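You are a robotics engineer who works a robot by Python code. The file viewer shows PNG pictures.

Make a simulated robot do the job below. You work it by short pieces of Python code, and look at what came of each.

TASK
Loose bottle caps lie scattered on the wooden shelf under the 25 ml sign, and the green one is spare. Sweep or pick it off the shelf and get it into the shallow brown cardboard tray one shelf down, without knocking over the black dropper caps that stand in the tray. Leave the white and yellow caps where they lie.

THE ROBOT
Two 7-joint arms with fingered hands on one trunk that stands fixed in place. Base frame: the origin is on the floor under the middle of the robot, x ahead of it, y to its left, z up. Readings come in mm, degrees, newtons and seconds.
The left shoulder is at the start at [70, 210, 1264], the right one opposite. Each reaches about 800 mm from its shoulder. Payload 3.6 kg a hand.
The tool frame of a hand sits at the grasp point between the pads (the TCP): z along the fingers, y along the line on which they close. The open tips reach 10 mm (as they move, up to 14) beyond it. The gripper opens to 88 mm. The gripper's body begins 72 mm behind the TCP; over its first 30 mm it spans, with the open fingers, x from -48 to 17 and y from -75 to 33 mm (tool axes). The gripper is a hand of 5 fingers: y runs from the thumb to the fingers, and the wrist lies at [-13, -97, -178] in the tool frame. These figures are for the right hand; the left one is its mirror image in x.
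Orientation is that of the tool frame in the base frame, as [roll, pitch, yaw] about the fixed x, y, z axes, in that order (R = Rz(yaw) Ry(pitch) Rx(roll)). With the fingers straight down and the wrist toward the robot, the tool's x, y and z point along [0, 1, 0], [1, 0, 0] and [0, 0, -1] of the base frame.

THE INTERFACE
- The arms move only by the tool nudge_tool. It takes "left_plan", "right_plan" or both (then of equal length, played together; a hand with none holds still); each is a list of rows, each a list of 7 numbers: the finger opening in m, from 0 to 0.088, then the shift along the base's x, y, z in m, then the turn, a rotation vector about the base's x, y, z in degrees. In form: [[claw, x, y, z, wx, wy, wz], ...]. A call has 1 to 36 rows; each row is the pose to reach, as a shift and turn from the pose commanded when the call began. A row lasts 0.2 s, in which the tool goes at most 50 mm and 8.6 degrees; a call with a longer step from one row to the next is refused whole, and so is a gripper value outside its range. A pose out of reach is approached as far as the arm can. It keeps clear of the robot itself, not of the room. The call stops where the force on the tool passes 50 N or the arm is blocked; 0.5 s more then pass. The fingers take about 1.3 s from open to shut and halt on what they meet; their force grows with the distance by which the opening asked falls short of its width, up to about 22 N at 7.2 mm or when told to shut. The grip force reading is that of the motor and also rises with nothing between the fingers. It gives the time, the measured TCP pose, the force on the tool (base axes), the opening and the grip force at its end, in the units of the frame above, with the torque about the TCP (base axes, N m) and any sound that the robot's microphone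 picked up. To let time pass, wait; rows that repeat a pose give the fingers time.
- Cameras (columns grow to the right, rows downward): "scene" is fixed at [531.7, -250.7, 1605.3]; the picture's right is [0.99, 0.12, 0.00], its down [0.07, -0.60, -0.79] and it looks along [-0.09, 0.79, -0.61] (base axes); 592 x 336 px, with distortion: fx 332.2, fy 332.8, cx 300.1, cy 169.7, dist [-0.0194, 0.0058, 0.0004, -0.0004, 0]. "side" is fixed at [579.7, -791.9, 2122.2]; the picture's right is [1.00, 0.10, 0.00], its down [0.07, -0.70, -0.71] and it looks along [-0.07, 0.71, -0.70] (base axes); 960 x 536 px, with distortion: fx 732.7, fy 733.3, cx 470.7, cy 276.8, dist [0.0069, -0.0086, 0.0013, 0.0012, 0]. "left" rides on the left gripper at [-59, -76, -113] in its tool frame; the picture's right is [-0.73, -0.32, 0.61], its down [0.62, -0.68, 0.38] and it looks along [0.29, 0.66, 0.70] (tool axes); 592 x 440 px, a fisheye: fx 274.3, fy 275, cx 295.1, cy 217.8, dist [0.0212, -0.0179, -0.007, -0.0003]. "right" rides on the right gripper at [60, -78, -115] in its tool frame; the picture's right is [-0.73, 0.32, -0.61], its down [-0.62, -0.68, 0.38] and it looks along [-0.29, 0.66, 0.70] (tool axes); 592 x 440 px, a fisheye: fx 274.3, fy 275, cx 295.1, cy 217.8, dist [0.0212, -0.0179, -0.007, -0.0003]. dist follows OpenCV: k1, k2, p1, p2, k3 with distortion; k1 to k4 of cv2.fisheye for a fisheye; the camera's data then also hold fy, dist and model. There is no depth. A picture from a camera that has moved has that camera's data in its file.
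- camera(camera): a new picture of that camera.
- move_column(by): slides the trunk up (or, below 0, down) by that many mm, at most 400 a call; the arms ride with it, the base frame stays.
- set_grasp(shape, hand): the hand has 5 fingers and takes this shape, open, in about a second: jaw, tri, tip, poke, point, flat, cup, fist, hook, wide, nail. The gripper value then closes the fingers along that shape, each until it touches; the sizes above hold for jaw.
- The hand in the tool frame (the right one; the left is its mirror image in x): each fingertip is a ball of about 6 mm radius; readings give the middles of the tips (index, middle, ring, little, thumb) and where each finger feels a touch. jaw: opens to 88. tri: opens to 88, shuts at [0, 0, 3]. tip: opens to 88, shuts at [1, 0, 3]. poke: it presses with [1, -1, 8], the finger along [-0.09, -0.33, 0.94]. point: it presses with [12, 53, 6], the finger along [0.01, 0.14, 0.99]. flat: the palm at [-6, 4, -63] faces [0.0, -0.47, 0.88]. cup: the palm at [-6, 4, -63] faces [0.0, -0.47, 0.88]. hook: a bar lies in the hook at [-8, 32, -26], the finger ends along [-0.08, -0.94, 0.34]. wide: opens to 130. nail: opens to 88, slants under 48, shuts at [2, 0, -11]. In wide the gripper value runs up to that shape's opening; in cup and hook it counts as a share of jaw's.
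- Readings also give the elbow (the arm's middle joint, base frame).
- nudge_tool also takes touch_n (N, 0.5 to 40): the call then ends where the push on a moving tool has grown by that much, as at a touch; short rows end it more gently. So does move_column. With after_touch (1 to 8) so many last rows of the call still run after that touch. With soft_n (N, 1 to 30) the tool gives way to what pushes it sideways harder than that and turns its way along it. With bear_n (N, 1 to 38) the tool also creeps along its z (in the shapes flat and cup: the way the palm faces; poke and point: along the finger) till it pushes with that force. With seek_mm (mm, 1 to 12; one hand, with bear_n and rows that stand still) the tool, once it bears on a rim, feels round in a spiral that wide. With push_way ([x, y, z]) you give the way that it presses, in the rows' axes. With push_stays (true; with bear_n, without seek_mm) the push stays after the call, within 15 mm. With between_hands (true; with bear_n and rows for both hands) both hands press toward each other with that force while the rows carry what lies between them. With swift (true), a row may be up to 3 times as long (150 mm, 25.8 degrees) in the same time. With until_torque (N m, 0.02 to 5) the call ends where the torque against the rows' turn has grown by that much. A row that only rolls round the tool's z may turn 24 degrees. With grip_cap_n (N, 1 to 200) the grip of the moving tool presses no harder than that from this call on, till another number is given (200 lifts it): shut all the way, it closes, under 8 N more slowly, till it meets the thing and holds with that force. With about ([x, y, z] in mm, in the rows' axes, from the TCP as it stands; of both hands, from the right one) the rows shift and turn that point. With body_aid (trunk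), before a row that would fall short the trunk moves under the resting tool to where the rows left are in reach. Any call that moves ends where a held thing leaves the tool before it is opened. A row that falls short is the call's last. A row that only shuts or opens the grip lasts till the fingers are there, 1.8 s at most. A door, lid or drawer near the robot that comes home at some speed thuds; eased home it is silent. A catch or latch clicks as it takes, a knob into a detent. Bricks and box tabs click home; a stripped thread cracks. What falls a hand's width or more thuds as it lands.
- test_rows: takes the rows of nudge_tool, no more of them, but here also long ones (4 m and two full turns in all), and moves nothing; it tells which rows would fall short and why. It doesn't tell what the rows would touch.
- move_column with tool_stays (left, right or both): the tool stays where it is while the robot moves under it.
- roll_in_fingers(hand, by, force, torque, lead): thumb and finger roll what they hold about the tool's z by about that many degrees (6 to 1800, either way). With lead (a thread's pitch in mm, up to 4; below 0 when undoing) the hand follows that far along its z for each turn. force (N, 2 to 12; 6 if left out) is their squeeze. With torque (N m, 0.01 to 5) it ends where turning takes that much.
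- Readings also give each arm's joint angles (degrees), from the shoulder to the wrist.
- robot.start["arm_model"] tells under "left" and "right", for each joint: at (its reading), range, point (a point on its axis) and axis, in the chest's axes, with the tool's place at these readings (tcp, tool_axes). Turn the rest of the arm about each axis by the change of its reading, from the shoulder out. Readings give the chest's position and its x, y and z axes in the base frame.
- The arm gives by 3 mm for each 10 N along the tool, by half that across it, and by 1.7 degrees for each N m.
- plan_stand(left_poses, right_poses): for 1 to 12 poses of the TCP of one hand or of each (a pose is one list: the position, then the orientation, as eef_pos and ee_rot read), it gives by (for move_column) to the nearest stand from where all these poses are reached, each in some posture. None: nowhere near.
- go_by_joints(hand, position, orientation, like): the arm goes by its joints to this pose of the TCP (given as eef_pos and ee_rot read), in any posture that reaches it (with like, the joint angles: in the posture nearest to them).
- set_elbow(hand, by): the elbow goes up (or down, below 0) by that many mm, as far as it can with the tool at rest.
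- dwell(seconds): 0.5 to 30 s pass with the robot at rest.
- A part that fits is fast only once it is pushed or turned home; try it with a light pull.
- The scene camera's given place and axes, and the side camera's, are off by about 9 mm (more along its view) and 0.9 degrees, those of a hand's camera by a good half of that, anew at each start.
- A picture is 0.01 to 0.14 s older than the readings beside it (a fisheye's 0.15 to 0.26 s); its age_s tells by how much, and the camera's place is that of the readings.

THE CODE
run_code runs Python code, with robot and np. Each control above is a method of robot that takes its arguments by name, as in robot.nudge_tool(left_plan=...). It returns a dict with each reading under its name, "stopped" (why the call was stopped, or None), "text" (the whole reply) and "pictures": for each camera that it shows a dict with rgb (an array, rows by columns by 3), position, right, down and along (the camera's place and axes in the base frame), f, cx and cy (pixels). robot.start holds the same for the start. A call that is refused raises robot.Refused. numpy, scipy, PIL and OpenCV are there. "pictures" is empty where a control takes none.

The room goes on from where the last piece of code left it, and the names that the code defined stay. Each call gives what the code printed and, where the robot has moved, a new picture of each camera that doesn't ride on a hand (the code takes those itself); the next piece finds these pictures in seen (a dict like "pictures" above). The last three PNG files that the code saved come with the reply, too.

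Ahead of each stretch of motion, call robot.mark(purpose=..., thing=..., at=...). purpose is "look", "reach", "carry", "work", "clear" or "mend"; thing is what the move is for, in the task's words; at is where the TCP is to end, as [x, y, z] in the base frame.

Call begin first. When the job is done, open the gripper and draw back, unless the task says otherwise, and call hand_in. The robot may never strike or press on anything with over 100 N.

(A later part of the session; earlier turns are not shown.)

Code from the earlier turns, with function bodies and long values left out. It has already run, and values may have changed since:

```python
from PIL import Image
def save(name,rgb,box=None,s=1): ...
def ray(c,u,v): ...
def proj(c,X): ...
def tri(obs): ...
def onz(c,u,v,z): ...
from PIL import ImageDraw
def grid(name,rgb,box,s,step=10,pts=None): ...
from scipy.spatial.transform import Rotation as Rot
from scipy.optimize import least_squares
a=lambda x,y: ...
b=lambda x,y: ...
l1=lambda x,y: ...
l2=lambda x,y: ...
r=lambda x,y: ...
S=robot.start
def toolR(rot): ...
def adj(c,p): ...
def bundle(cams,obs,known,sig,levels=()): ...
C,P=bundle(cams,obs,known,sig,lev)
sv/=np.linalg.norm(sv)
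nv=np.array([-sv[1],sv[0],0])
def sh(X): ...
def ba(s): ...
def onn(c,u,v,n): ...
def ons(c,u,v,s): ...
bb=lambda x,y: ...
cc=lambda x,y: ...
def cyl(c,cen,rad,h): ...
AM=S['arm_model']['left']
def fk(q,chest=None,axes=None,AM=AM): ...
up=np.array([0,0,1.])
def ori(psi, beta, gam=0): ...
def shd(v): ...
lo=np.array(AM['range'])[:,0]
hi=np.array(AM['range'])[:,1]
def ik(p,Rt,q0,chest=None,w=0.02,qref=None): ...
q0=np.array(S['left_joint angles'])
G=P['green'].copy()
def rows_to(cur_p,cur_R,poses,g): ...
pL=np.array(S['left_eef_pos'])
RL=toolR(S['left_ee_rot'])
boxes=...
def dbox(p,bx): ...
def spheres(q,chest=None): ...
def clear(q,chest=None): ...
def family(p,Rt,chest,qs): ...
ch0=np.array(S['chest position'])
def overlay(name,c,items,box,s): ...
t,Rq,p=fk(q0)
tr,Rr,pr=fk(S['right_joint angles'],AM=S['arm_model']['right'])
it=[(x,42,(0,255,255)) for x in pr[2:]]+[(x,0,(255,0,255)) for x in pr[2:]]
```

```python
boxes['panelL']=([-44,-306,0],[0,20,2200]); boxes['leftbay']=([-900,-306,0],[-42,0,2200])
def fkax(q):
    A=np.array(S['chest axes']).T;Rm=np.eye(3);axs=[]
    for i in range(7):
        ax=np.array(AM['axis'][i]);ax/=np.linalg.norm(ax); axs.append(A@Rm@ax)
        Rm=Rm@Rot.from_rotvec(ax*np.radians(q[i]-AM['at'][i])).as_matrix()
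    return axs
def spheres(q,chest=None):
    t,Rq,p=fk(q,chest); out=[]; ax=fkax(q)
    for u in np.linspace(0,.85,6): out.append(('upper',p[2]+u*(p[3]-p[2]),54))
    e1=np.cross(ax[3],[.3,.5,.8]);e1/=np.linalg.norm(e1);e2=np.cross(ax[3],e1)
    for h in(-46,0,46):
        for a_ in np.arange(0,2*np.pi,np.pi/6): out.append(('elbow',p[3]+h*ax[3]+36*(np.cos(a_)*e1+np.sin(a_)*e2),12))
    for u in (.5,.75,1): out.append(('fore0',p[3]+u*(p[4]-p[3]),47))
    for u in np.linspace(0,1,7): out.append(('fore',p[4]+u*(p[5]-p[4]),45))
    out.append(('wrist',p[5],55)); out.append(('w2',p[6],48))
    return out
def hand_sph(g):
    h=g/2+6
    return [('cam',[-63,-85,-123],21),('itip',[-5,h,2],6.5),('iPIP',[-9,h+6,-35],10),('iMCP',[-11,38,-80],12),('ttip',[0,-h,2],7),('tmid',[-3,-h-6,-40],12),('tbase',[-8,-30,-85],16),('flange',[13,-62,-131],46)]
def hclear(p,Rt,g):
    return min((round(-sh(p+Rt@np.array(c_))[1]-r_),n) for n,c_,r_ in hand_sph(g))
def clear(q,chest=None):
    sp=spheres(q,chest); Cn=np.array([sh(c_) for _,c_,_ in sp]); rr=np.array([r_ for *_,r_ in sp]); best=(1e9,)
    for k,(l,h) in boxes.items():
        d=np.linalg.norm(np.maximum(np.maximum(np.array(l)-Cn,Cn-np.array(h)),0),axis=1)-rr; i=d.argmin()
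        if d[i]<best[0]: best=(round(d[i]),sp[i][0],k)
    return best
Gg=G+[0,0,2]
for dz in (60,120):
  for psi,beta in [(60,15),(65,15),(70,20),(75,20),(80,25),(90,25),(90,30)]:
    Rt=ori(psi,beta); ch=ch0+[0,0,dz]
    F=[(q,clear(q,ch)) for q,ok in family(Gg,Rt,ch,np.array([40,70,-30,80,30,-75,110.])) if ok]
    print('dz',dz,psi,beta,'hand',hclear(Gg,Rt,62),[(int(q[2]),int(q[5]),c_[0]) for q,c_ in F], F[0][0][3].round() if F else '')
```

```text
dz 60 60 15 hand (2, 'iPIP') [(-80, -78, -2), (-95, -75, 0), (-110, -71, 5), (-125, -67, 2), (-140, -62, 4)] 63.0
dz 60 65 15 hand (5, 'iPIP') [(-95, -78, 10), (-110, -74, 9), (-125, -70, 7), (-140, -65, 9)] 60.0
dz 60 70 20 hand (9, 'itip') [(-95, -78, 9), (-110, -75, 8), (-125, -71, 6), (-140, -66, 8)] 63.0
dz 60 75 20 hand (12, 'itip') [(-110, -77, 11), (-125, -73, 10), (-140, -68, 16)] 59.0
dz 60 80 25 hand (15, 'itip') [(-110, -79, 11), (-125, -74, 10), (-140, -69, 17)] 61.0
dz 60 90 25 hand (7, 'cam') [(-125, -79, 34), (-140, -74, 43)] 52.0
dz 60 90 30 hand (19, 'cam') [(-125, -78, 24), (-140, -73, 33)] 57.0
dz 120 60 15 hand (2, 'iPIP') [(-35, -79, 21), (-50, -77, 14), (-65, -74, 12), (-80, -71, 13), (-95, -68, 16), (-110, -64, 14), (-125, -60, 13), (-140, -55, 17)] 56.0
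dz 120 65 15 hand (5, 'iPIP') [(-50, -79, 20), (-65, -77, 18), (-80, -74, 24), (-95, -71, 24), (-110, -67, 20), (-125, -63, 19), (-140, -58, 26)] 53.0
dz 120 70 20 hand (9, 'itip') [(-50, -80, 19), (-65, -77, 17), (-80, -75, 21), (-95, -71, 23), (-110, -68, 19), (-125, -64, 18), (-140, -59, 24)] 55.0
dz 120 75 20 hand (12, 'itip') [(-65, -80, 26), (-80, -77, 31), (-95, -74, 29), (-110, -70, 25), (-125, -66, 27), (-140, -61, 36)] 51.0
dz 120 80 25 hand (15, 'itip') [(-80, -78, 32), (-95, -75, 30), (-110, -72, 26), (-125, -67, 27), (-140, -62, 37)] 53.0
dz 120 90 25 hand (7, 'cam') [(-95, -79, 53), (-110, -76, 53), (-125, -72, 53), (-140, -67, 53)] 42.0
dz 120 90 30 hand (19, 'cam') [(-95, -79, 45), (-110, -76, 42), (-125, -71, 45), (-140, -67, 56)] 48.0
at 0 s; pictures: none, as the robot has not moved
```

```python
from scipy.interpolate import CubicSpline, PchipInterpolator
def path(keys,N,ease=True):
    # keys: rows of [s,n,z,psi,beta]
    K=np.array(keys,float)
    d=np.maximum(np.linalg.norm(np.diff(K[:,:3],axis=0),axis=1)/30,np.linalg.norm(np.diff(K[:,3:],axis=0),axis=1)/7)
    u=np.concatenate([[0],np.cumsum(d)]);u/=u[-1]
    f=PchipInterpolator(u,K) 
    t=np.arange(1,N+1)/N
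    if ease:
        tt=np.linspace(0,1,1001); v=np.minimum(1,np.minimum(tt/.18,(1-tt)/.25))+.05; cs=np.concatenate([[0],np.cumsum(v[1:])]); t=np.interp(t,tt,cs/cs[-1])
    return f(t)
def poses(K): return [(ba(k[:3]),ori(k[3],k[4])) for k in K]
def sim(K,q,ch,pr=True):
    for k,(p_,R_) in zip(K,poses(K)):
        q,e=ik(p_,R_,q,ch,w=0.05)
        if pr: print(k,q.round(),round(e,1),sh(fk(q,ch)[2][3]).round(),clear(q,ch))
    return q
ch1=ch0+[0,0,125]
q1=q0.copy()
for dz in np.linspace(25,125,5): q1,e=ik(pL,RL,q1,ch0+[0,0,dz],w=.05)
print(q1,clear(q1,ch1),sh(fk(q1,ch1)[2][3]))
g=sh(G); s0=sh(pL)
K1=path([[*s0,-45.2,0],[225,-215,1190,25,12],[185,-110,1135,70,21],[g[0]+3,g[1]-22,1105,77,22]],22)
q2=sim(K1,q1,ch1)
q3=sim(path([K1[-1],[g[0],g[1],1053,77,22]],4),q2,ch1)
```

```text
[ 44.3 111.4 -49.7 128.7  81.3 -44.6  31.2] (29, 'fore', 'panelL') [-144.2 -478.  1468.1]
[ 187.2 -280.6 1234.2  -43.9    0.2] [ 44. 111. -49. 129.  80. -45.  34.] 0.0 [-143. -476. 1467.] (30, 'fore', 'panelL')
[ 191.4 -280.  1233.2  -40.8    0.7] [ 44. 110. -49. 129.  77. -47.  39.] 0.0 [-141. -471. 1463.] (31, 'fore', 'panelL')
[ 197.4 -278.4 1231.4  -35.9    1.5] [ 44. 108. -48. 130.  72. -51.  48.] 0.0 [-137. -464. 1455.] (34, 'fore', 'panelL')
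[ 204.4 -275.  1228.4  -29.1    2.5] [ 43. 104. -46. 130.  67. -56.  57.] 0.0 [-132. -453. 1444.] (34, 'fore', 'panelL')
[ 210.8 -269.7 1224.5  -21.6    3.8] [ 43. 101. -45. 130.  63. -62.  67.] 0.0 [-124. -442. 1430.] (32, 'fore', 'panelL')
[ 215.8 -263.1 1219.9  -14.1    5. ] [ 43.  97. -45. 130.  59. -68.  75.] 0.0 [-116. -431. 1416.] (29, 'fore', 'panelL')
[ 219.5 -255.3 1214.9   -6.5    6.3] [ 43.  93. -44. 128.  56. -74.  83.] 0.0 [-106. -421. 1402.] (24, 'fore', 'panelL')
[ 222.1 -246.6 1209.4    1.     7.7] [ 43.  90. -44. 127.  53. -79.  90.] 0.0 [ -97. -412. 1389.] (18, 'fore0', 'panelL')
[ 223.8 -237.2 1203.6    8.5    9. ] [ 109.   88. -113.  125.   51.  -80.   98.] 2.7 [ -88. -405. 1392.] (11, 'fore0', 'panelL')
[ 224.7 -227.2 1197.5   16.1   10.4] [ 134.   83. -141.  123.   52.  -80.  109.] 0.2 [ -73. -396. 1414.] (5, 'fore0', 'panelL')
[ 225.  -216.9 1191.2   23.6   11.7] [ 135.   78. -145.  120.   53.  -80.  119.] 0.0 [ -59. -389. 1429.] (4, 'fore0', 'panelL')
[ 224.  -205.5 1184.4   31.4   13.2] [ 133.   74. -146.  117.   54.  -80.  128.] 0.3 [ -42. -382. 1441.] (3, 'fore0', 'panelL')
[ 220.1 -191.  1176.6   39.9   15. ] [ 130.   70. -146.  113.   56.  -80.  136.] 1.8 [ -26. -375. 1447.] (3, 'fore0', 'panelL')
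[ 213.9 -174.  1167.9   48.4   16.7] [ 127.   67. -146.  108.   58.  -80.  144.] 1.8 [ -10. -369. 1451.] (2, 'fore0', 'panelL')
[ 205.9 -155.2 1158.4   56.5   18.4] [ 124.   64. -146.  103.   60.  -80.  150.] 0.0 [   5. -364. 1451.] (6, 'fore0', 'panelL')
[ 196.7 -135.  1148.1   63.6   19.8] [ 120.   62. -145.   96.   63.  -80.  154.] 0.0 [  20. -359. 1448.] (4, 'elbow', 'panelL')
[ 187.1 -114.5 1137.4   69.1   20.9] [ 116.   60. -144.   89.   65.  -78.  156.] 0.0 [  34. -354. 1442.] (0, 'elbow', 'panelL')
[ 177.4  -96.  1127.5   72.4   21.4] [ 112.   58. -144.   83.   67.  -76.  156.] 0.0 [  44. -351. 1435.] (2, 'elbow', 'panelL')
[ 166.9  -79.7 1118.5   74.6   21.7] [ 109.   57. -143.   77.   69.  -74.  155.] 0.0 [  52. -348. 1427.] (5, 'elbow', 'panelL')
[ 158.3  -67.  1111.5   76.    21.9] [ 107.   56. -143.   73.   70.  -72.  153.] 0.0 [  58. -347. 1421.] (7, 'elbow', 'panelL')
[ 152.7  -58.7 1107.    76.7   22. ] [ 105.   55. -143.   69.   71.  -71.  152.] 0.0 [  62. -346. 1416.] (8, 'elbow', 'panelL')
[ 150.3  -55.1 1105.    77.    22. ] [ 104.   55. -142.   68.   71.  -70.  152.] 0.0 [  64. -346. 1413.] (9, 'elbow', 'panelL')
[ 149.6  -50.5 1094.2   77.    22. ] [ 102.   54. -142.   65.   72.  -68.  151.] 0.0 [  71. -344. 1406.] (13, 'elbow', 'panelL')
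[ 148.7  -43.6 1077.9   77.    22. ] [  97.   52. -141.   60.   74.  -66.  150.] 0.0 [  81. -343. 1394.] (20, 'elbow', 'panelL')
[ 147.7  -36.7 1061.5   77.    22. ] [  93.   50. -140.   55.   75.  -63.  149.] 0.0 [  92. -343. 1379.] (30, 'elbow', 'panelL')
[ 147.3  -33.1 1053.    77.    22. ] [  91.   49. -140.   52.   76.  -62.  148.] 0.0 [  98. -343. 1371.] (35, 'elbow', 'panelL')
at 0 s; pictures: none, as the robot has not moved
```

```python
def worst(K,ch,qs=np.array([40,80,-25,100,40,-75,90.])):
    for k,(p_,R_) in zip(K,poses(K)):
        q,e=ik(p_,R_,qs,ch,w=.01); 
        F=[(q,clear(q,ch)) for q,ok in family(p_,R_,ch,q) if ok]
        print(k,[(int(q[2]),c_[0]) for q,c_ in F])
K1=path([[*s0,-45.2,0],[265,-215,1140,10,10],[255,-110,1100,58,19],[g[0]+25,g[1]-10,1088,78,22]],22)
worst(K1[1::2],ch1)
q2=sim(K1,q1,ch1)
```

```text
[ 195.1 -277.7 1225.4  -40.9    0.8] [(-35, 35), (-50, 29), (-65, 28), (-80, 27), (-95, 27), (-110, 27), (-125, 28)]
[ 219.4 -267.6 1202.3  -29.7    2.8] [(-35, 26), (-50, 26), (-65, 25), (-80, 25), (-95, 25), (-110, 26), (-125, 26), (-140, 27)]
[ 245.1 -250.8 1175.5  -15.1    5.4] [(-20, 14), (-35, 13), (-50, 13), (-65, 13), (-80, 12), (-95, 12), (-110, 12), (-125, 12), (-140, 12)]
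[ 261.3 -230.8 1153.    -0.4    8.1] [(-35, 9), (-50, 6), (-65, 5), (-80, 4), (-95, 4), (-110, 4), (-125, 3), (-140, 3)]
[ 264.9 -208.2 1135.5   14.2   10.8] [(-80, 3), (-95, 2), (-110, 1), (-125, 0), (-140, 3)]
[ 263.5 -179.6 1121.4   29.3   13.7] [(-110, 2), (-125, 5), (-140, 4)]
[ 260.3 -145.9 1109.7   44.2   16.5] []
[ 255.  -110.1 1100.    58.    19. ] [(-125, 17), (-140, 15)]
[ 222.7  -75.6 1092.9   69.1   20.7] [(-110, 23), (-125, 27), (-140, 23)]
[ 186.7  -52.3 1089.2   75.6   21.7] [(-110, 23), (-125, 26), (-140, 32)]
[ 172.3  -43.1 1088.    78.    22. ] [(-110, 24), (-125, 27), (-140, 36)]
[ 188.2 -279.9 1231.9  -44.     0.2] [ 44. 111. -50. 129.  79. -45.  34.] 0.0 [-143. -474. 1465.] (29, 'fore', 'panelL')
[ 195.1 -277.7 1225.4  -40.9    0.8] [ 43. 108. -49. 129.  75. -47.  40.] 0.0 [-139. -466. 1457.] (29, 'fore', 'panelL')
[ 205.7 -273.8 1215.4  -36.2    1.6] [ 43. 104. -49. 129.  69. -51.  49.] 0.0 [-131. -453. 1443.] (29, 'fore', 'panelL')
[ 219.4 -267.6 1202.3  -29.7    2.8] [ 42.  99. -49. 128.  62. -56.  59.] 0.0 [-120. -436. 1423.] (26, 'fore', 'panelL')
[ 233.2 -259.7 1188.4  -22.4    4.1] [ 42.  93. -49. 127.  56. -62.  69.] 0.0 [-106. -421. 1399.] (19, 'fore', 'panelL')
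[ 245.1 -250.8 1175.5  -15.1    5.4] [ 42.  88. -49. 125.  51. -68.  76.] 0.0 [ -91. -408. 1377.] (13, 'fore0', 'panelL')
[ 254.6 -241.1 1163.7   -7.7    6.7] [ 42.  83. -49. 122.  46. -73.  83.] 0.0 [ -76. -399. 1358.] (7, 'fore0', 'panelL')
[ 261.3 -230.8 1153.    -0.4    8.1] [ 42.  79. -50. 119.  43. -77.  90.] 0.0 [ -62. -392. 1342.] (6, 'fore0', 'panelL')
[ 264.6 -219.8 1143.6    6.9    9.4] [ 45.  76. -54. 117.  40. -80.  97.] 0.0 [ -50. -386. 1334.] (6, 'fore0', 'panelL')
[ 264.9 -208.2 1135.5   14.2   10.8] [ 60.  75. -72. 114.  41. -80. 106.] 0.2 [ -38. -378. 1346.] (3, 'fore0', 'panelL')
[ 264.5 -194.7 1128.1   21.7   12.2] [ 73.  74. -87. 110.  42. -80. 115.] 0.1 [ -25. -370. 1358.] (0, 'fore0', 'panelL')
[ 263.5 -179.6 1121.4   29.3   13.7] [ 82.  71. -98. 106.  43. -80. 123.] 0.1 [  -9. -363. 1368.] (1, 'fore0', 'panelL')
[ 262.2 -163.2 1115.2   36.8   15.1] [  87.   68. -106.  101.   46.  -80.  131.] 0.0 [   7. -357. 1375.] (4, 'elbow', 'panelL')
[ 260.3 -145.9 1109.7   44.2   16.5] [  90.   64. -110.   95.   48.  -80.  137.] 0.0 [  25. -352. 1379.] (4, 'elbow', 'panelL')
[ 257.9 -128.1 1104.6   51.2   17.8] [  91.   61. -113.   89.   51.  -80.  142.] 0.0 [  43. -348. 1380.] (7, 'elbow', 'panelL')
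[ 255.  -110.1 1100.    58.    19. ] [  90.   57. -114.   81.   54.  -80.  145.] 0.0 [  61. -345. 1379.] (14, 'elbow', 'panelL')
[ 243.2  -91.9 1096.    64.1   20. ] [  89.   55. -114.   75.   56.  -80.  147.] 0.0 [  72. -344. 1374.] (22, 'elbow', 'panelL')
[ 222.7  -75.6 1092.9   69.1   20.7] [  88.   55. -113.   70.   57.  -80.  147.] 0.0 [  74. -344. 1370.] (23, 'elbow', 'panelL')
[ 202.5  -62.3 1090.7   72.9   21.3] [  87.   55. -113.   65.   58.  -79.  147.] 0.0 [  73. -344. 1367.] (23, 'elbow', 'panelL')
[ 186.7  -52.3 1089.2   75.6   21.7] [  86.   55. -113.   62.   59.  -78.  147.] 0.0 [  74. -345. 1364.] (23, 'elbow', 'panelL')
[ 176.6  -45.9 1088.4   77.3   21.9] [  85.   54. -113.   59.   59.  -78.  146.] 0.0 [  75. -345. 1362.] (24, 'elbow', 'panelL')
[ 172.3  -43.1 1088.    78.    22. ] [  85.   54. -113.   58.   60.  -78.  146.] 0.0 [  75. -345. 1361.] (24, 'elbow', 'panelL')
at 0 s; pictures: none, as the robot has not moved
```

```python
def wr_clear(w,ch):
    out=[];q=np.array([45,80,-30,100,40,-70,90.])
    for q3 in(-35,-70,-105,-135):
        def f(x):
            qq=np.array([x[0],x[1],q3,x[2],40,-70,90]); return fk(qq,ch)[2][5]-w
        s=least_squares(f,q[[0,1,3]]); q=np.array([s.x[0],s.x[1],q3,s.x[2],40,-70,90])
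        if s.cost<1: out.append(clear(q,ch)[0])
    return min(out) if out else -99
for dz in(125,):
  for z in(1380,1300,1230):
    print('dz',dz,'z',z,'s=',list(range(120,400,40)))
    for n in(-360,-320,-280,-240,-200,-160,-130):
        print(n,[wr_clear(ba([s_,n,z]),ch0+[0,0,dz]) for s_ in range(120,400,40)])
```

```text
dz 125 z 1380 s= [120, 160, 200, 240, 280, 320, 360]
-360 [41, 36, 19, 12, 8, 2, 4]
-320 [13, 13, 3, 2, 6, 2, -5]
-280 [-11, -9, -13, -6, 4, -3, -9]
-240 [-34, -27, -24, -11, 0, -6, -11]
-200 [-45, -41, -28, -10, 0, -6, -8]
-160 [-47, -41, -23, 1, -1, -3, 1]
-130 [-47, -31, -9, 4, 3, 6, 17]
dz 125 z 1300 s= [120, 160, 200, 240, 280, 320, 360]
-360 [31, 27, 13, 9, 1, 5, 11]
-320 [7, 8, -2, 2, 2, 6, 10]
-280 [-16, -12, -14, -5, 0, 6, 9]
-240 [-32, -27, -21, -10, 0, 7, 10]
-200 [-45, -43, -25, -6, 6, 11, 16]
-160 [-47, -39, -18, 5, 15, 20, 32]
-130 [-47, -28, -5, 15, 24, 34, 35]
dz 125 z 1230 s= [120, 160, 200, 240, 280, 320, 360]
-360 [24, 20, 8, 3, 1, 15, 24]
-320 [3, 2, -3, 2, 1, 14, 25]
-280 [-17, -17, -11, -2, 5, 19, 29]
-240 [-36, -31, -18, -1, 7, 27, 36]
-200 [-46, -37, -17, 2, 17, 39, 49]
-160 [-47, -31, -8, 14, 36, 56, 65]
-130 [-42, -17, 10, 31, 39, 38, -99]
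at 0 s; pictures: none, as the robot has not moved
```

```python
def fam2(p_,R_,ch,q3s=(40,25,10,-5,-20,-35,-50,-65,-80,-95,-110,-125,-140)):
    out=[]
    q,e=ik(p_,R_,np.array([30,50,0,90,0,-60,90.]),ch,w=.01)
    for q3 in q3s:
        def f(x):
            qq=np.insert(x,2,q3); t,Rq,_=fk(qq,ch); return np.concatenate([t-p_,5*np.degrees(Rot.from_matrix(Rq@R_.T).as_rotvec())])
        s=least_squares(f,np.delete(q,2)); q=np.insert(s.x,2,q3)
        if s.cost<1: out.append(q.copy())
    return out
ch1=ch0+[0,0,135]
for k in [[230,-260,1150,-30,0],[260,-220,1110,-10,5],[270,-180,1095,10,10],[270,-120,1090,25,15],[250,-80,1090,40,20],[220,-60,1088,60,22],[147,-33,1085,70,25],[147,-33,1053,70,25],[147,-33,1053,77,22],[147,-33,1053,80,35]]:
    p_,R_=poses([np.array(k,float)])[0]
    print(k,[(int(q[2]),int(q[5]),clear(q,ch1)[0]) for q in fam2(p_,R_,ch1)])
```

```text
[230, -260, 1150, -30, 0] [(40, -57, 18), (25, -58, 19), (10, -73, 33), (-20, -53, 16), (-35, -55, 17), (-50, -55, 17), (-65, -56, 17), (-80, -56, 17), (-95, -56, 17), (-110, -56, 17), (-125, -57, 18), (-140, -57, 18)]
[260, -220, 1110, -10, 5] [(40, -54, -3), (25, -49, 1), (10, -42, 12), (-5, -29, -1), (-20, -23, 17), (-35, -32, 56), (-50, -44, 101), (-65, -54, 138), (-80, -62, 150), (-95, -70, 150), (-110, -77, 150), (-125, -84, 150), (-140, -90, 150)]
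[270, -180, 1095, 10, 10] [(40, -81, 142), (25, -87, 134), (10, -89, 123), (-5, -87, 66), (-20, -82, 32), (-35, -78, 15), (-50, -74, 7), (-65, -71, 3), (-80, -69, -1), (-95, -66, -3), (-110, -63, -3), (-125, -60, 0), (-140, -56, 5)]
[270, -120, 1090, 25, 15] [(40, -74, 134), (25, -80, 118), (10, -84, 111), (-5, -84, 71), (-20, -81, 40), (-35, -78, 22), (-50, -75, 12), (-65, -71, 5), (-80, -68, 2), (-95, -65, 4), (-110, -62, 4), (-125, -58, 3), (-140, -53, 2)]
[250, -80, 1090, 40, 20] [(40, -70, 118), (25, -77, 112), (10, -81, 109), (-5, -82, 69), (-20, -81, 39), (-35, -79, 21), (-50, -76, 12), (-65, -73, 5), (-80, -70, 4), (-95, -67, 8), (-110, -63, 7), (-125, -59, 5), (-140, -54, 9)]
[220, -60, 1088, 60, 22] [(40, -72, 97), (25, -79, 97), (10, -85, 97), (-5, -88, 78), (-20, -88, 48), (-35, -87, 28), (-50, -84, 20), (-65, -82, 15), (-80, -78, 19), (-95, -75, 19), (-110, -71, 15), (-125, -67, 17), (-140, -61, 22)]
[147, -33, 1085, 70, 25] [(40, -71, 71), (25, -78, 71), (10, -82, 71), (-5, -84, 50), (-20, -84, 31), (-35, -83, 16), (-50, -81, 8), (-65, -78, 4), (-80, -75, 4), (-95, -72, 7), (-110, -69, 8), (-125, -65, 5), (-140, -60, 10)]
[147, -33, 1053, 70, 25] [(40, -67, 71), (25, -73, 71), (10, -78, 71), (-5, -80, 58), (-20, -80, 37), (-35, -79, 24), (-50, -77, 15), (-65, -74, 12), (-80, -72, 13), (-95, -68, 16), (-110, -65, 14), (-125, -61, 13), (-140, -56, 19)]
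[147, -33, 1053, 77, 22] [(40, -71, 60), (25, -77, 60), (10, -81, 60), (-5, -83, 60), (-20, -84, 50), (-35, -83, 36), (-50, -81, 30), (-65, -79, 29), (-80, -76, 35), (-95, -73, 33), (-110, -69, 29), (-125, -65, 31), (-140, -60, 40)]
[147, -33, 1053, 80, 35] [(40, -64, 73), (25, -71, 73), (10, -77, 73), (-5, -80, 68), (-20, -81, 45), (-35, -81, 31), (-50, -80, 20), (-65, -78, 17), (-80, -75, 20), (-95, -73, 24), (-110, -69, 19), (-125, -65, 20), (-140, -61, 27)]
at 0 s; pictures: none, as the robot has not moved
```

```python
def ikq3(k,q3,ch,qi=np.array([35,30,30,70,-30,-70,110.])):
    p_,R_=poses([np.array(k,float)])[0]
    def f(x):
        qq=np.insert(x,2,q3); t,Rq,_=fk(qq,ch); return np.concatenate([t-p_,5*np.degrees(Rot.from_matrix(Rq@R_.T).as_rotvec())])
    s=least_squares(f,np.delete(qi,2)); return np.insert(s.x,2,q3),s.cost
for dz in(0,60,120):
    ch=ch0+[0,0,dz]
    for q3 in(25,40,55,70):
        q,c_=ikq3([147,-33,1053,77,22],q3,ch); qq,c2=ikq3([160,-55,1100,77,22],q3,ch)
        print(dz,q3,q.round(),sh(fk(q,ch)[2][3]).round(),fk(q,ch)[2][3].round(),clear(q,ch),'pre',qq.round())
ch1=ch0+[0,0,120]
q1=q0.copy()
for dz in np.linspace(24,120,5): q1,e=ik(pL,RL,q1,ch0+[0,0,dz],w=.05)
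for k,q3 in(([165,-60,1105,75,22],40),([200,-110,1120,55,18],40)):
    qe,_=ikq3(k,q3,ch1); print('to',k,qe)
    for u in np.linspace(0,1,11):
        q=q1+(qe-q1)*u; t,Rq,p=fk(q,ch1); print(q.round(),'tcp',sh(t).round(),'wr',sh(p[5]).round(),'el',sh(p[3]).round(),clear(q,ch1))
```

```text
0 25 [ 50.  22.  25.  64. -43. -93.  84.] [ 174. -398. 1105.] [ 302.  336. 1105.] (41, 'fore0', 'shelf') pre [ 52.  19.  25.  73. -47. -99.  79.]
0 40 [ 56.  13.  40.  64. -59. -84.  78.] [ 217. -407. 1117.] [ 326.  299. 1117.] (51, 'fore0', 'shelf') pre [ 59.   9.  40.  73. -64. -89.  72.]
0 55 [ 63.   7.  55.  64. -74. -75.  74.] [ 253. -414. 1143.] [ 348.  269. 1143.] (60, 'w2', 'wall') pre [ 67.   2.  55.  73. -79. -78.  68.]
0 70 [ 72.   2.  70.  64. -89. -65.  72.] [ 278. -416. 1177.] [ 364.  250. 1177.] (60, 'w2', 'wall') pre [ 76.  -3.  70.  73. -93. -67.  67.]
60 25 [ 45.  22.  25.  60. -40. -87.  91.] [ 165. -409. 1145.] [ 288.  334. 1145.] (60, 'w2', 'wall') pre [ 46.  19.  25.  71. -43. -95.  85.]
60 40 [ 50.  14.  40.  60. -56. -80.  84.] [ 205. -417. 1154.] [ 311.  301. 1154.] (60, 'w2', 'wall') pre [ 52.   9.  40.  71. -59. -86.  77.]
60 55 [ 57.   8.  55.  60. -71. -71.  80.] [ 239. -421. 1175.] [ 333.  274. 1175.] (60, 'w2', 'wall') pre [ 60.   2.  55.  71. -74. -75.  73.]
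60 70 [ 65.   3.  70.  60. -85. -62.  77.] [ 265. -421. 1205.] [ 351.  256. 1205.] (60, 'w2', 'wall') pre [ 69.  -3.  70.  71. -88. -65.  71.]
120 25 [ 42.  21.  25.  53. -40. -80.  97.] [ 160. -416. 1195.] [ 280.  333. 1195.] (60, 'w2', 'wall') pre [ 41.  18.  25.  67. -41. -89.  91.]
120 40 [ 47.  15.  40.  53. -55. -73.  91.] [ 192. -422. 1201.] [ 299.  306. 1201.] (60, 'w2', 'wall') pre [ 47.  10.  40.  67. -56. -81.  84.]
120 55 [ 53.   9.  55.  53. -69. -66.  87.] [ 222. -424. 1217.] [ 318.  284. 1217.] (60, 'w2', 'wall') pre [ 54.   3.  55.  67. -71. -72.  79.]
120 70 [ 60.   6.  70.  53. -84. -58.  85.] [ 245. -422. 1240.] [ 336.  269. 1240.] (60, 'w2', 'wall') pre [ 62.  -2.  70.  67. -84. -62.  77.]
to [165, -60, 1105, 75, 22] [ 45.8   8.3  40.   69.9 -55.6 -81.3  80.9]
[ 45. 112. -49. 129.  82. -45.  31.] tcp [ 185. -281. 1235.] wr [ 108. -340. 1412.] el [-145. -479. 1464.] (30, 'fore', 'panelL')
[ 45. 101. -40. 123.  69. -49.  36.] tcp [ 231. -223. 1281.] wr [ 139. -319. 1434.] el [-126. -444. 1430.] (5, 'wrist', 'upper')
[ 45.  91. -31. 117.  55. -52.  41.] tcp [ 265. -172. 1340.] wr [ 161. -301. 1458.] el [-100. -416. 1395.] (-22, 'wrist', 'upper')
[ 45.  81. -22. 111.  41. -56.  46.] tcp [ 278. -128. 1400.] wr [ 174. -283. 1479.] el [ -69. -394. 1360.] (-43, 'wrist', 'upper')
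[ 45.  70. -13. 105.  27. -60.  51.] tcp [ 267.  -87. 1446.] wr [ 178. -263. 1493.] el [ -34. -379. 1327.] (-55, 'wrist', 'upper')
[ 45.  60.  -5.  99.  13. -63.  56.] tcp [ 236.  -49. 1465.] wr [ 175. -240. 1495.] el [   5. -371. 1296.] (-55, 'wrist', 'upper')
[ 45.  50.   4.  93.  -0. -67.  61.] tcp [ 197.  -16. 1448.] wr [ 171. -214. 1481.] el [  47. -371. 1267.] (-45, 'wrist', 'upper')
[ 45.  39.  13.  88. -14. -70.  66.] tcp [ 161.    7. 1394.] wr [ 170. -188. 1449.] el [  90. -378. 1241.] (-13, 'wrist', 'upper')
[ 46.  29.  22.  82. -28. -74.  71.] tcp [ 141.   10. 1310.] wr [ 179. -167. 1400.] el [ 134. -393. 1220.] (36, 'wrist', 'upper')
[ 46.  19.  31.  76. -42. -78.  76.] tcp [ 142.  -11. 1208.] wr [ 201. -156. 1337.] el [ 177. -414. 1203.] (71, 'w2', 'wall')
[ 46.   8.  40.  70. -56. -81.  81.] tcp [ 165.  -60. 1105.] wr [ 238. -161. 1265.] el [ 218. -443. 1191.] (88, 'w2', 'wall')
to [200, -110, 1120, 55, 18] [ 40.1  -0.2  40.   90.  -47.8 -83.4  54.6]
[ 45. 112. -49. 129.  82. -45.  31.] tcp [ 185. -281. 1235.] wr [ 108. -340. 1412.] el [-145. -479. 1464.] (30, 'fore', 'panelL')
[ 44. 100. -40. 125.  69. -49.  33.] tcp [ 240. -240. 1272.] wr [ 146. -328. 1428.] el [-123. -441. 1427.] (14, 'wrist', 'upper')
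[ 44.  89. -31. 121.  56. -53.  35.] tcp [ 287. -204. 1321.] wr [ 176. -319. 1446.] el [ -95. -411. 1388.] (-6, 'wrist', 'upper')
[ 43.  78. -22. 117.  43. -57.  38.] tcp [ 315. -173. 1375.] wr [ 196. -311. 1464.] el [ -61. -390. 1349.] (-26, 'wrist', 'upper')
[ 43.  67. -13. 113.  30. -61.  40.] tcp [ 319. -141. 1422.] wr [ 206. -300. 1477.] el [ -23. -377. 1311.] (-41, 'wrist', 'upper')
[ 42.  56.  -5. 109.  17. -64.  43.] tcp [ 301. -108. 1449.] wr [ 207. -285. 1481.] el [  20. -374. 1275.] (-45, 'wrist', 'upper')
[ 42.  45.   4. 105.   4. -68.  45.] tcp [ 269.  -76. 1443.] wr [ 205. -266. 1472.] el [  64. -380. 1242.] (-36, 'wrist', 'upper')
[ 41.  33.  13. 102.  -9. -72.  47.] tcp [ 233.  -51. 1401.] wr [ 203. -245. 1448.] el [ 109. -394. 1214.] (-12, 'wrist', 'upper')
[ 41.  22.  22.  98. -22. -76.  50.] tcp [ 206.  -42. 1324.] wr [ 206. -227. 1407.] el [ 154. -418. 1191.] (29, 'wrist', 'upper')
[ 41.  11.  31.  94. -35. -80.  52.] tcp [ 194.  -60. 1226.] wr [ 218. -217. 1352.] el [ 198. -449. 1174.] (84, 'wrist', 'upper')
[ 40.  -0.  40.  90. -48. -83.  55.] tcp [ 200. -110. 1120.] wr [ 241. -220. 1285.] el [ 238. -487. 1164.] (132, 'fore0', 'shelf')
at 0 s; pictures: none, as the robot has not moved
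```

```python
def show(r_):
    global st
    st=r_
    print('stopped',r_['stopped'],'t',r_['time'])
    q=np.array(r_['left_joint angles']);ch=np.array(r_['chest position'])
    print('pos',r_['left_eef_pos'],'shelf',sh(r_['left_eef_pos']),'rot',r_['left_ee_rot'],'F',r_['left_contact_force'],'gap',r_['left_finger_gap'],'grip',r_['left_grip_force'])
    print('q',q,'elbow',sh(r_['left_elbow']),'chest',ch,'clear',clear(q,ch))
    print('tips',r_['left_fingertips'])
    print([l_ for l_ in r_['text'].split('\n') if 'touch' in l_ or 'sound' in l_ or 'short' in l_ or 'heard' in l_])
robot.mark(purpose='reach',thing='green bottle cap',at=[float(x) for x in (G+[0,0,7]).round()])
r_=robot.set_grasp(shape='tri',hand='left'); show(r_)
r_=robot.move_column(by=120,tool_stays='left'); show(r_); print(r_['text'])
```

```text
stopped None t 0.9
pos [393.5, 411.4, 1234.6] shelf [ 185.6 -280.4 1234.6] rot [-179.9, 0.1, 90.0] F [-0.7, 0.5, -0.1] gap 86.3 grip 0.1
q [ 47.5 109.3 -26.3 121.5  99.2 -67.5  23.5] elbow [-141.4 -476.1 1343.5] chest [   3.2    1.9 1264.4] clear (31, 'fore', 'panelL')
tips [[-6.9, 48.8, 1.7], [6.9, 49.5, 3.3], [20.3, -6.7, -43.0], [31.0, -7.0, -47.3], [0.3, -49.4, 0.9]]
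[]
stopped None t 3.4
pos [393.4, 410.9, 1234.2] shelf [ 185.9 -280.9 1234.2] rot [-179.9, 0.1, 90.0] F [0.0, -0.3, -1.2] gap 86.3 grip 0.0
q [ 44.6 112.1 -48.6 129.2  82.8 -45.4  31. ] elbow [-144.8 -484.1 1463.2] chest [   1.9    2.3 1383.9] clear (32, 'fore', 'panelL')
tips [[-6.9, 48.8, 1.7], [6.9, 49.5, 3.3], [21.1, -5.7, -46.8], [30.3, -6.4, -51.2], [0.3, -49.4, 0.9]]
[]
time: 3.4
left_eef_pos: [393.4, 410.9, 1234.2]
left_ee_rot: [-179.9, 0.1, 90.0]
left_contact_force: [0.0, -0.3, -1.2]
left_ft_torque: [0.01, 0.0, 0.01]
left_finger_gap: 86.3
left_grip_force: 0.0
left_shape: tri
left_fingertips: [[-6.9, 48.8, 1.7], [6.9, 49.5, 3.3], [21.1, -5.7, -46.8], [30.3, -6.4, -51.2], [0.3, -49.4, 0.9]]
left_joint angles: [44.6, 112.1, -48.6, 129.2, 82.8, -45.4, 31.0]
left_elbow: [15.5, 499.8, 1463.2]
right_eef_pos: [485.6, 65.4, 1409.6]
right_ee_rot: [-180.0, 0.0, 90.0]
right_contact_force: [0.6, 0.4, -0.3]
right_ft_torque: [-0.01, 0.0, 0.03]
right_finger_gap: 87.6
right_grip_force: 0.1
right_shape: jaw
right_fingertips: [[4.2, 49.1, 2.1], [-8.8, 49.4, 3.6], [-24.0, 49.5, -0.5], [-36.7, 47.9, -15.8], [0.7, -50.0, 0.8]]
right_joint angles: [131.4, 9.1, -99.8, 91.9, 94.0, -80.7, 82.1]
right_elbow: [304.0, -230.5, 1582.1]
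trunk travel left (down, up): [-920.0, 20.0]
chest position: [1.9, 2.3, 1383.9]
chest axes: [[1.0, 0.0, -0.0019], [0.0, 1.0, -0.0017], [0.0019, 0.0017, 1.0]]
at 3 s; pictures: scene, side
```

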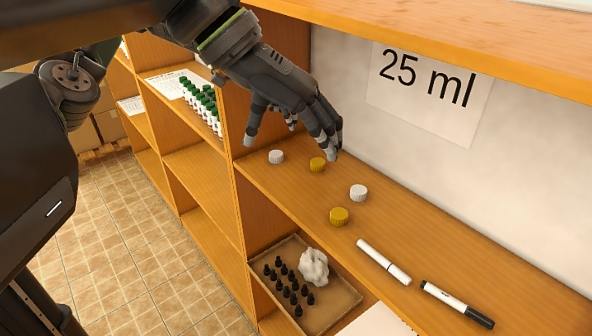

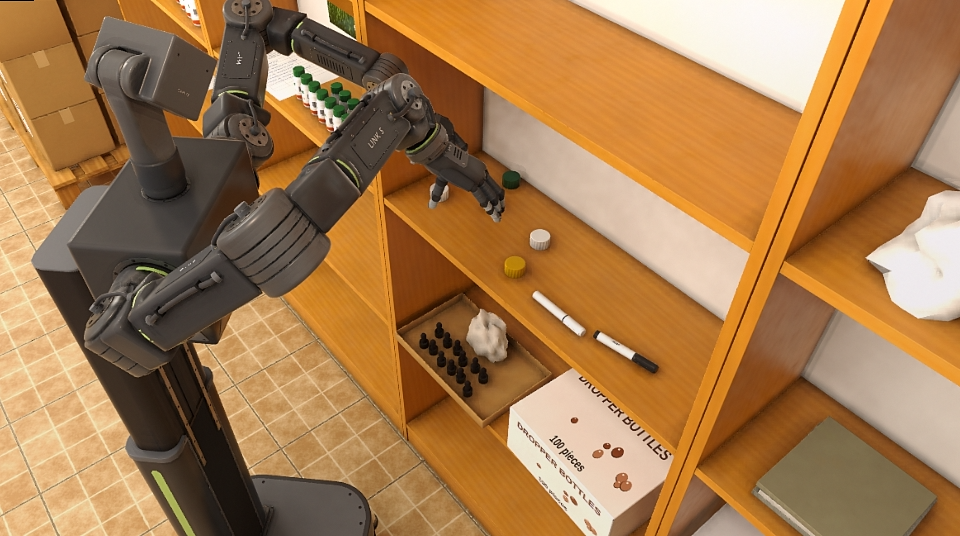

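```python
def poses(K): return [(ba(k[:3]),ori(*k[3:])) for k in K]
def cur(): return np.array(st['left_eef_pos']),toolR(st['left_ee_rot']),np.array(st['left_joint angles']),np.array(st['chest position'])
pc,Rc,qc,chc=cur()
M=[205,-205,1115,0,6,20]
KA=path([[*sh(pc),-45.2,0,0],[200,-255,1165,-22,3,9],M],10)
qM=sim(KA,qc,chc)
def swivel(p_,R_,q,ch,q3s):
    out=[]
    for q3 in q3s:
        def f(x):
            qq=np.insert(x,2,q3); t,Rq,_=fk(qq,ch); return np.concatenate([t-p_,5*np.degrees(Rot.from_matrix(Rq@R_.T).as_rotvec())])
        s=least_squares(f,np.delete(q,2)); q=np.insert(s.x,2,q3); out.append(q)
        print('  sw',q.round(),round(s.cost,1),sh(fk(q,ch)[2][3]).round(),clear(q,ch))
    return out
Q=swivel(*poses([np.array(M,float)])[0],qM,chc,np.arange(round(qM[2]),45,8))
PG=[g[0]+4,g[1]-14,1092,72,17,0]
KB=path([M,[195,-110,1105,35,13,10],PG],14)
for qs in (min(Q,key=lambda q:fk(q,chc)[2][3][2]),):
    print('from',qs); qB=sim(KB,qs,chc); sim(path([PG,[g[0],g[1],1053,72,17,0]],3),qB,chc)
```

```text
[ 187.4 -279.7 1228.1  -43.3    0.2    0.6] [ 44. 111. -50. 129.  79. -45.  35.] 0.0 [-144. -476. 1461.] (31, 'fore', 'panelL')
[ 191.  -275.7 1212.3  -38.4    0.9    2.4] [ 44. 109. -53. 130.  68. -44.  47.] 0.0 [-142. -471. 1454.] (33, 'fore', 'panelL')
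[ 194.9 -269.5 1194.5  -32.6    1.6    4.6] [ 45. 107. -57. 131.  56. -45.  60.] 0.0 [-139. -463. 1442.] (36, 'fore', 'panelL')
[ 198.  -262.1 1178.   -26.9    2.4    6.9] [ 45. 104. -60. 132.  45. -48.  72.] 0.0 [-135. -454. 1430.] (38, 'fore', 'panelL')
[ 200.3 -253.7 1162.8  -21.2    3.1    9.4] [ 45. 101. -63. 132.  35. -52.  83.] 0.0 [-128. -444. 1417.] (37, 'fore', 'panelL')
[ 202.1 -243.6 1148.8  -15.5    3.9   12. ] [ 44.  98. -65. 131.  27. -57.  93.] 0.0 [-120. -434. 1403.] (35, 'fore', 'panelL')
[ 203.6 -231.3 1135.7   -9.9    4.6   14.7] [ 43.  94. -67. 129.  20. -62. 100.] 0.0 [-111. -424. 1387.] (31, 'fore', 'panelL')
[ 204.6 -218.  1124.3   -4.7    5.3   17.4] [ 42.  90. -68. 126.  15. -67. 106.] 0.0 [-100. -415. 1371.] (26, 'fore0', 'panelL')
[ 204.9 -208.7 1117.5   -1.3    5.8   19.3] [ 42.  87. -68. 124.  12. -71. 109.] 0.0 [ -92. -409. 1359.] (21, 'fore0', 'panelL')
[ 205. -205. 1115.    0.    6.   20.] [ 41.  86. -68. 123.  11. -72. 110.] 0.0 [ -89. -407. 1355.] (20, 'fore0', 'panelL')
  sw [ 41.  86. -68. 123.  11. -72. 110.] 0.0 [ -89. -407. 1355.] (20, 'fore0', 'panelL')
  sw [ 34.  86. -60. 123.  11. -72. 109.] 0.0 [ -90. -408. 1352.] (20, 'fore0', 'panelL')
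  sw [ 26.  85. -52. 123.  11. -72. 109.] 0.0 [ -91. -410. 1349.] (21, 'fore0', 'panelL')
  sw [ 19.  85. -44. 123.  11. -73. 108.] 0.0 [ -92. -411. 1345.] (22, 'fore0', 'panelL')
  sw [ 11.  84. -36. 123.  11. -73. 106.] 0.0 [ -93. -413. 1340.] (24, 'fore0', 'panelL')
  sw [  4.  83. -28. 123.  10. -73. 105.] 0.0 [ -95. -416. 1333.] (26, 'fore0', 'panelL')
  sw [ -2.  80. -20. 123.  10. -74. 102.] 0.0 [ -97. -421. 1322.] (29, 'fore0', 'panelL')
  sw [ -8.  76. -12. 123.   9. -74.  98.] 0.0 [-100. -429. 1303.] (34, 'fore', 'panelL')
  sw [-12.  69.  -4. 123.   7. -75.  89.] 0.0 [-100. -445. 1267.] (43, 'fore', 'panelL')
  sw [-12.  55.   4. 123.   4. -77.  75.] 0.0 [ -86. -476. 1209.] (63, 'fore', 'panelL')
  sw [ -8.  38.  12. 123.  -1. -77.  56.] 0.0 [ -42. -519. 1143.] (93, 'fore', 'panelL')
  sw [ -2.  20.  20. 123.  -6. -76.  37.] 0.0 [  27. -558. 1099.] (125, 'fore', 'panelL')
  sw [  4.   6.  28. 123.  -9. -74.  19.] 0.0 [ 100. -586. 1083.] (131, 'wrist', 'panelL')
  sw [ 11.  -6.  36. 123. -12. -71.   5.] 0.0 [ 166. -602. 1088.] (131, 'wrist', 'panelL')
  sw [ 19. -14.  44. 123. -14. -69.  -7.] 0.0 [ 220. -609. 1104.] (131, 'wrist', 'panelL')
from [  4.2   5.7  28.  123.4  -9.5 -74.   19.4]
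[ 205.  -200.1 1114.6    1.5    6.4   19.6] [  5.   6.  28. 122. -11. -74.  20.] 0.0 [ 105. -582. 1084.] (132, 'wrist', 'panelL')
[ 204.7 -187.8 1113.6    5.5    7.3   18.4] [  9.   5.  28. 119. -14. -75.  23.] 0.0 [ 118. -571. 1087.] (136, 'w2', 'shelf')
[ 203.6 -169.5 1112.    11.5    8.7   16.6] [ 13.   5.  29. 114. -19. -76.  27.] 0.0 [ 135. -555. 1094.] (134, 'fore', 'shelf')
[ 201.9 -151.4 1110.1   17.9   10.    14.8] [ 18.   5.  29. 109. -24. -77.  31.] 0.0 [ 150. -539. 1102.] (126, 'fore', 'shelf')
[ 199.6 -134.6 1108.3   24.3   11.3   13. ] [ 22.   5.  30. 103. -28. -78.  36.] 0.0 [ 164. -524. 1111.] (120, 'fore', 'shelf')
[ 196.9 -119.2 1106.3   30.8   12.4   11.2] [ 26.   6.  30.  98. -32. -78.  42.] 0.0 [ 175. -509. 1122.] (115, 'fore', 'shelf')
[ 193.8 -105.3 1104.3   37.3   13.3    9.4] [ 30.   7.  31.  92. -36. -79.  47.] 0.0 [ 184. -495. 1133.] (112, 'fore0', 'shelf')
[ 189.1  -92.3 1102.2   43.7   14.2    7.6] [ 33.   7.  32.  87. -40. -80.  53.] 0.0 [ 190. -481. 1145.] (109, 'fore0', 'shelf')
[ 182.4  -80.1 1100.    50.2   15.     5.8] [ 36.   9.  33.  81. -43. -80.  59.] 0.0 [ 194. -467. 1157.] (108, 'fore0', 'shelf')
[ 174.3  -68.9 1097.7   56.8   15.7    4.1] [ 40.  10.  35.  75. -46. -80.  64.] 0.0 [ 199. -454. 1170.] (100, 'w2', 'wall')
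[ 165.3  -59.  1095.4   63.1   16.3    2.4] [ 43.  11.  37.  70. -49. -80.  70.] 0.0 [ 202. -442. 1184.] (86, 'w2', 'wall')
[ 158.   -52.4 1093.6   67.8   16.7    1.1] [ 46.  12.  39.  65. -52. -80.  74.] 0.0 [ 203. -433. 1194.] (76, 'w2', 'wall')
[ 153.2  -48.6 1092.5   70.8   16.9    0.3] [ 48.  13.  40.  63. -53. -80.  77.] 0.0 [ 203. -427. 1201.] (70, 'w2', 'wall')
[ 151.3  -47.1 1092.    72.    17.     0. ] [ 48.  13.  40.  62. -54. -80.  78.] 0.0 [ 203. -425. 1204.] (67, 'w2', 'wall')
[ 150.   -42.7 1079.8   72.    17.     0. ] [ 48.  14.  40.  58. -54. -79.  80.] 0.0 [ 199. -422. 1205.] (63, 'w2', 'wall')
[ 148.3  -36.9 1063.5   72.    17.     0. ] [ 48.  15.  40.  54. -54. -76.  82.] 0.0 [ 194. -418. 1207.] (57, 'w2', 'wall')
[ 147.3  -33.1 1053.    72.    17.     0. ] [ 49.  16.  40.  50. -54. -74.  84.] 0.0 [ 190. -415. 1210.] (53, 'w2', 'wall')
at 3 s; pictures: none, as the robot has not moved
```

```python
def run(K,g_,test=True,**kw):
    # rows are relative to the pose commanded last
    global cmd_p,cmd_R
    ps=poses(K); rows=rows_to(cmd_p,cmd_R,ps,g_)
    if test:
        t=robot.test_rows(left_plan=rows)['text']; print(t.split('\n')[0])
        if not t.startswith('every row is in reach'): print(t); return None
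    r_=robot.nudge_tool(left_plan=rows,**kw); show(r_)
    cmd_p,cmd_R=ps[-1]
    if r_['stopped']: cmd_p,cmd_R=cur()[:2]
    return r_
cmd_p,cmd_R=pL.copy(),RL.copy()
M=[208,-222,1115,-5,5,24]
KA=path([[*sh(cmd_p),-45.2,0,0],[200,-262,1165,-24,2.5,11],M],10)
qM=sim(KA,qc,chc,pr=False); print(qM,clear(qM,chc))
Q=swivel(*poses([np.array(M,float)])[0],qM,chc,np.arange(round(qM[2]),45,12))
r_=run(KA,np.linspace(.084,.064,10))
if r_ and not r_['stopped']:
    zlow=min(fk(q,chc)[2][3][2] for q in Q)
    r_=robot.set_elbow(hand='left',by=float(round(zlow+4-st['left_elbow'][2]))); show(r_); print(r_['text'][:300])
    L1=robot.camera(camera='left')['pictures']['left']; save('l.png',L1['rgb'],s=2)
```

```text
[ 42.4  87.4 -73.3 127.4   3.  -72.2 112.3] (30, 'fore0', 'panelL')
  sw [ 42.  87. -73. 127.   3. -72. 112.] 0.0 [ -93. -411. 1359.] (30, 'fore0', 'panelL')
  sw [ 30.  87. -61. 127.   3. -72. 112.] 0.0 [ -94. -412. 1356.] (30, 'fore0', 'panelL')
  sw [ 19.  87. -49. 127.   3. -72. 111.] 0.0 [ -96. -413. 1353.] (31, 'fore0', 'panelL')
  sw [  7.  86. -37. 127.   3. -72. 110.] 0.0 [ -97. -415. 1348.] (33, 'fore0', 'panelL')
  sw [ -4.  84. -25. 127.   2. -72. 108.] 0.0 [-100. -419. 1340.] (36, 'fore0', 'panelL')
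  sw [-13.  80. -13. 127.   2. -73. 103.] 0.0 [-105. -428. 1322.] (42, 'fore0', 'panelL')
  sw [-19.  68.  -1. 127.   0. -73.  90.] 0.0 [-110. -456. 1268.] (58, 'fore', 'panelL')
  sw [-15.  41.  11. 127.  -3. -72.  60.] 0.0 [ -69. -527. 1157.] (99, 'fore', 'panelL')
  sw [ -5.  13.  23. 127.  -6. -69.  28.] 0.0 [  40. -595. 1087.] (130, 'w2', 'shelf')
  sw [  6.  -7.  35. 127.  -7. -67.   2.] 0.0 [ 149. -627. 1081.] (130, 'w2', 'shelf')
every row is in reach
stopped None t 6.7
pos [447.7, 436.9, 1116.3] shelf [ 206.1 -224.1 1116.3] rot [156.2, 5.0, 130.4] F [-0.3, -0.3, -1.1] gap 66.0 grip 0.1
q [ 41.6  88.4 -72.6 129.2   3.1 -73.  112.7] elbow [ -96.2 -412.9 1363.2] chest [   2.2    2.2 1383.9] clear (33, 'fore0', 'panelL')
tips [[-7.2, 38.2, 5.1], [7.0, 37.9, 2.9], [21.0, -5.3, -45.5], [31.4, -7.4, -52.2], [0.2, -39.1, 3.2]]
[]
stopped None t 9.4
pos [448.1, 437.1, 1116.5] shelf [ 206.3 -223.7 1116.5] rot [156.2, 5.0, 130.2] F [0.3, -0.7, 0.6] gap 66.0 grip 0.0
q [-13.4  32.5  15.1 128.9  -4.1 -72.2  50.2] elbow [ -44.8 -553.8 1132.5] chest [   2.3    1.7 1384.5] clear (115, 'fore', 'panelL')
tips [[-7.2, 38.2, 5.1], [7.0, 37.9, 2.9], [21.0, -5.3, -45.5], [31.4, -7.4, -52.2], [0.2, -39.1, 3.2]]
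[]
time: 9.4
left_eef_pos: [448.1, 437.1, 1116.5]
left_ee_rot: [156.2, 5.0, 130.2]
left_contact_force: [0.3, -0.7, 0.6]
left_ft_torque: [0.03, -0.02, -0.01]
left_finger_gap: 66.0
left_grip_force: 0.0
left_shape: tri
left_fingertips: [[-7.2, 38.2, 5.1], [7.0, 37.9, 2.9], [21.0, -5.3, -45.5], [31.4, -7.4
at 9 s; pictures: scene, side, l.png
```

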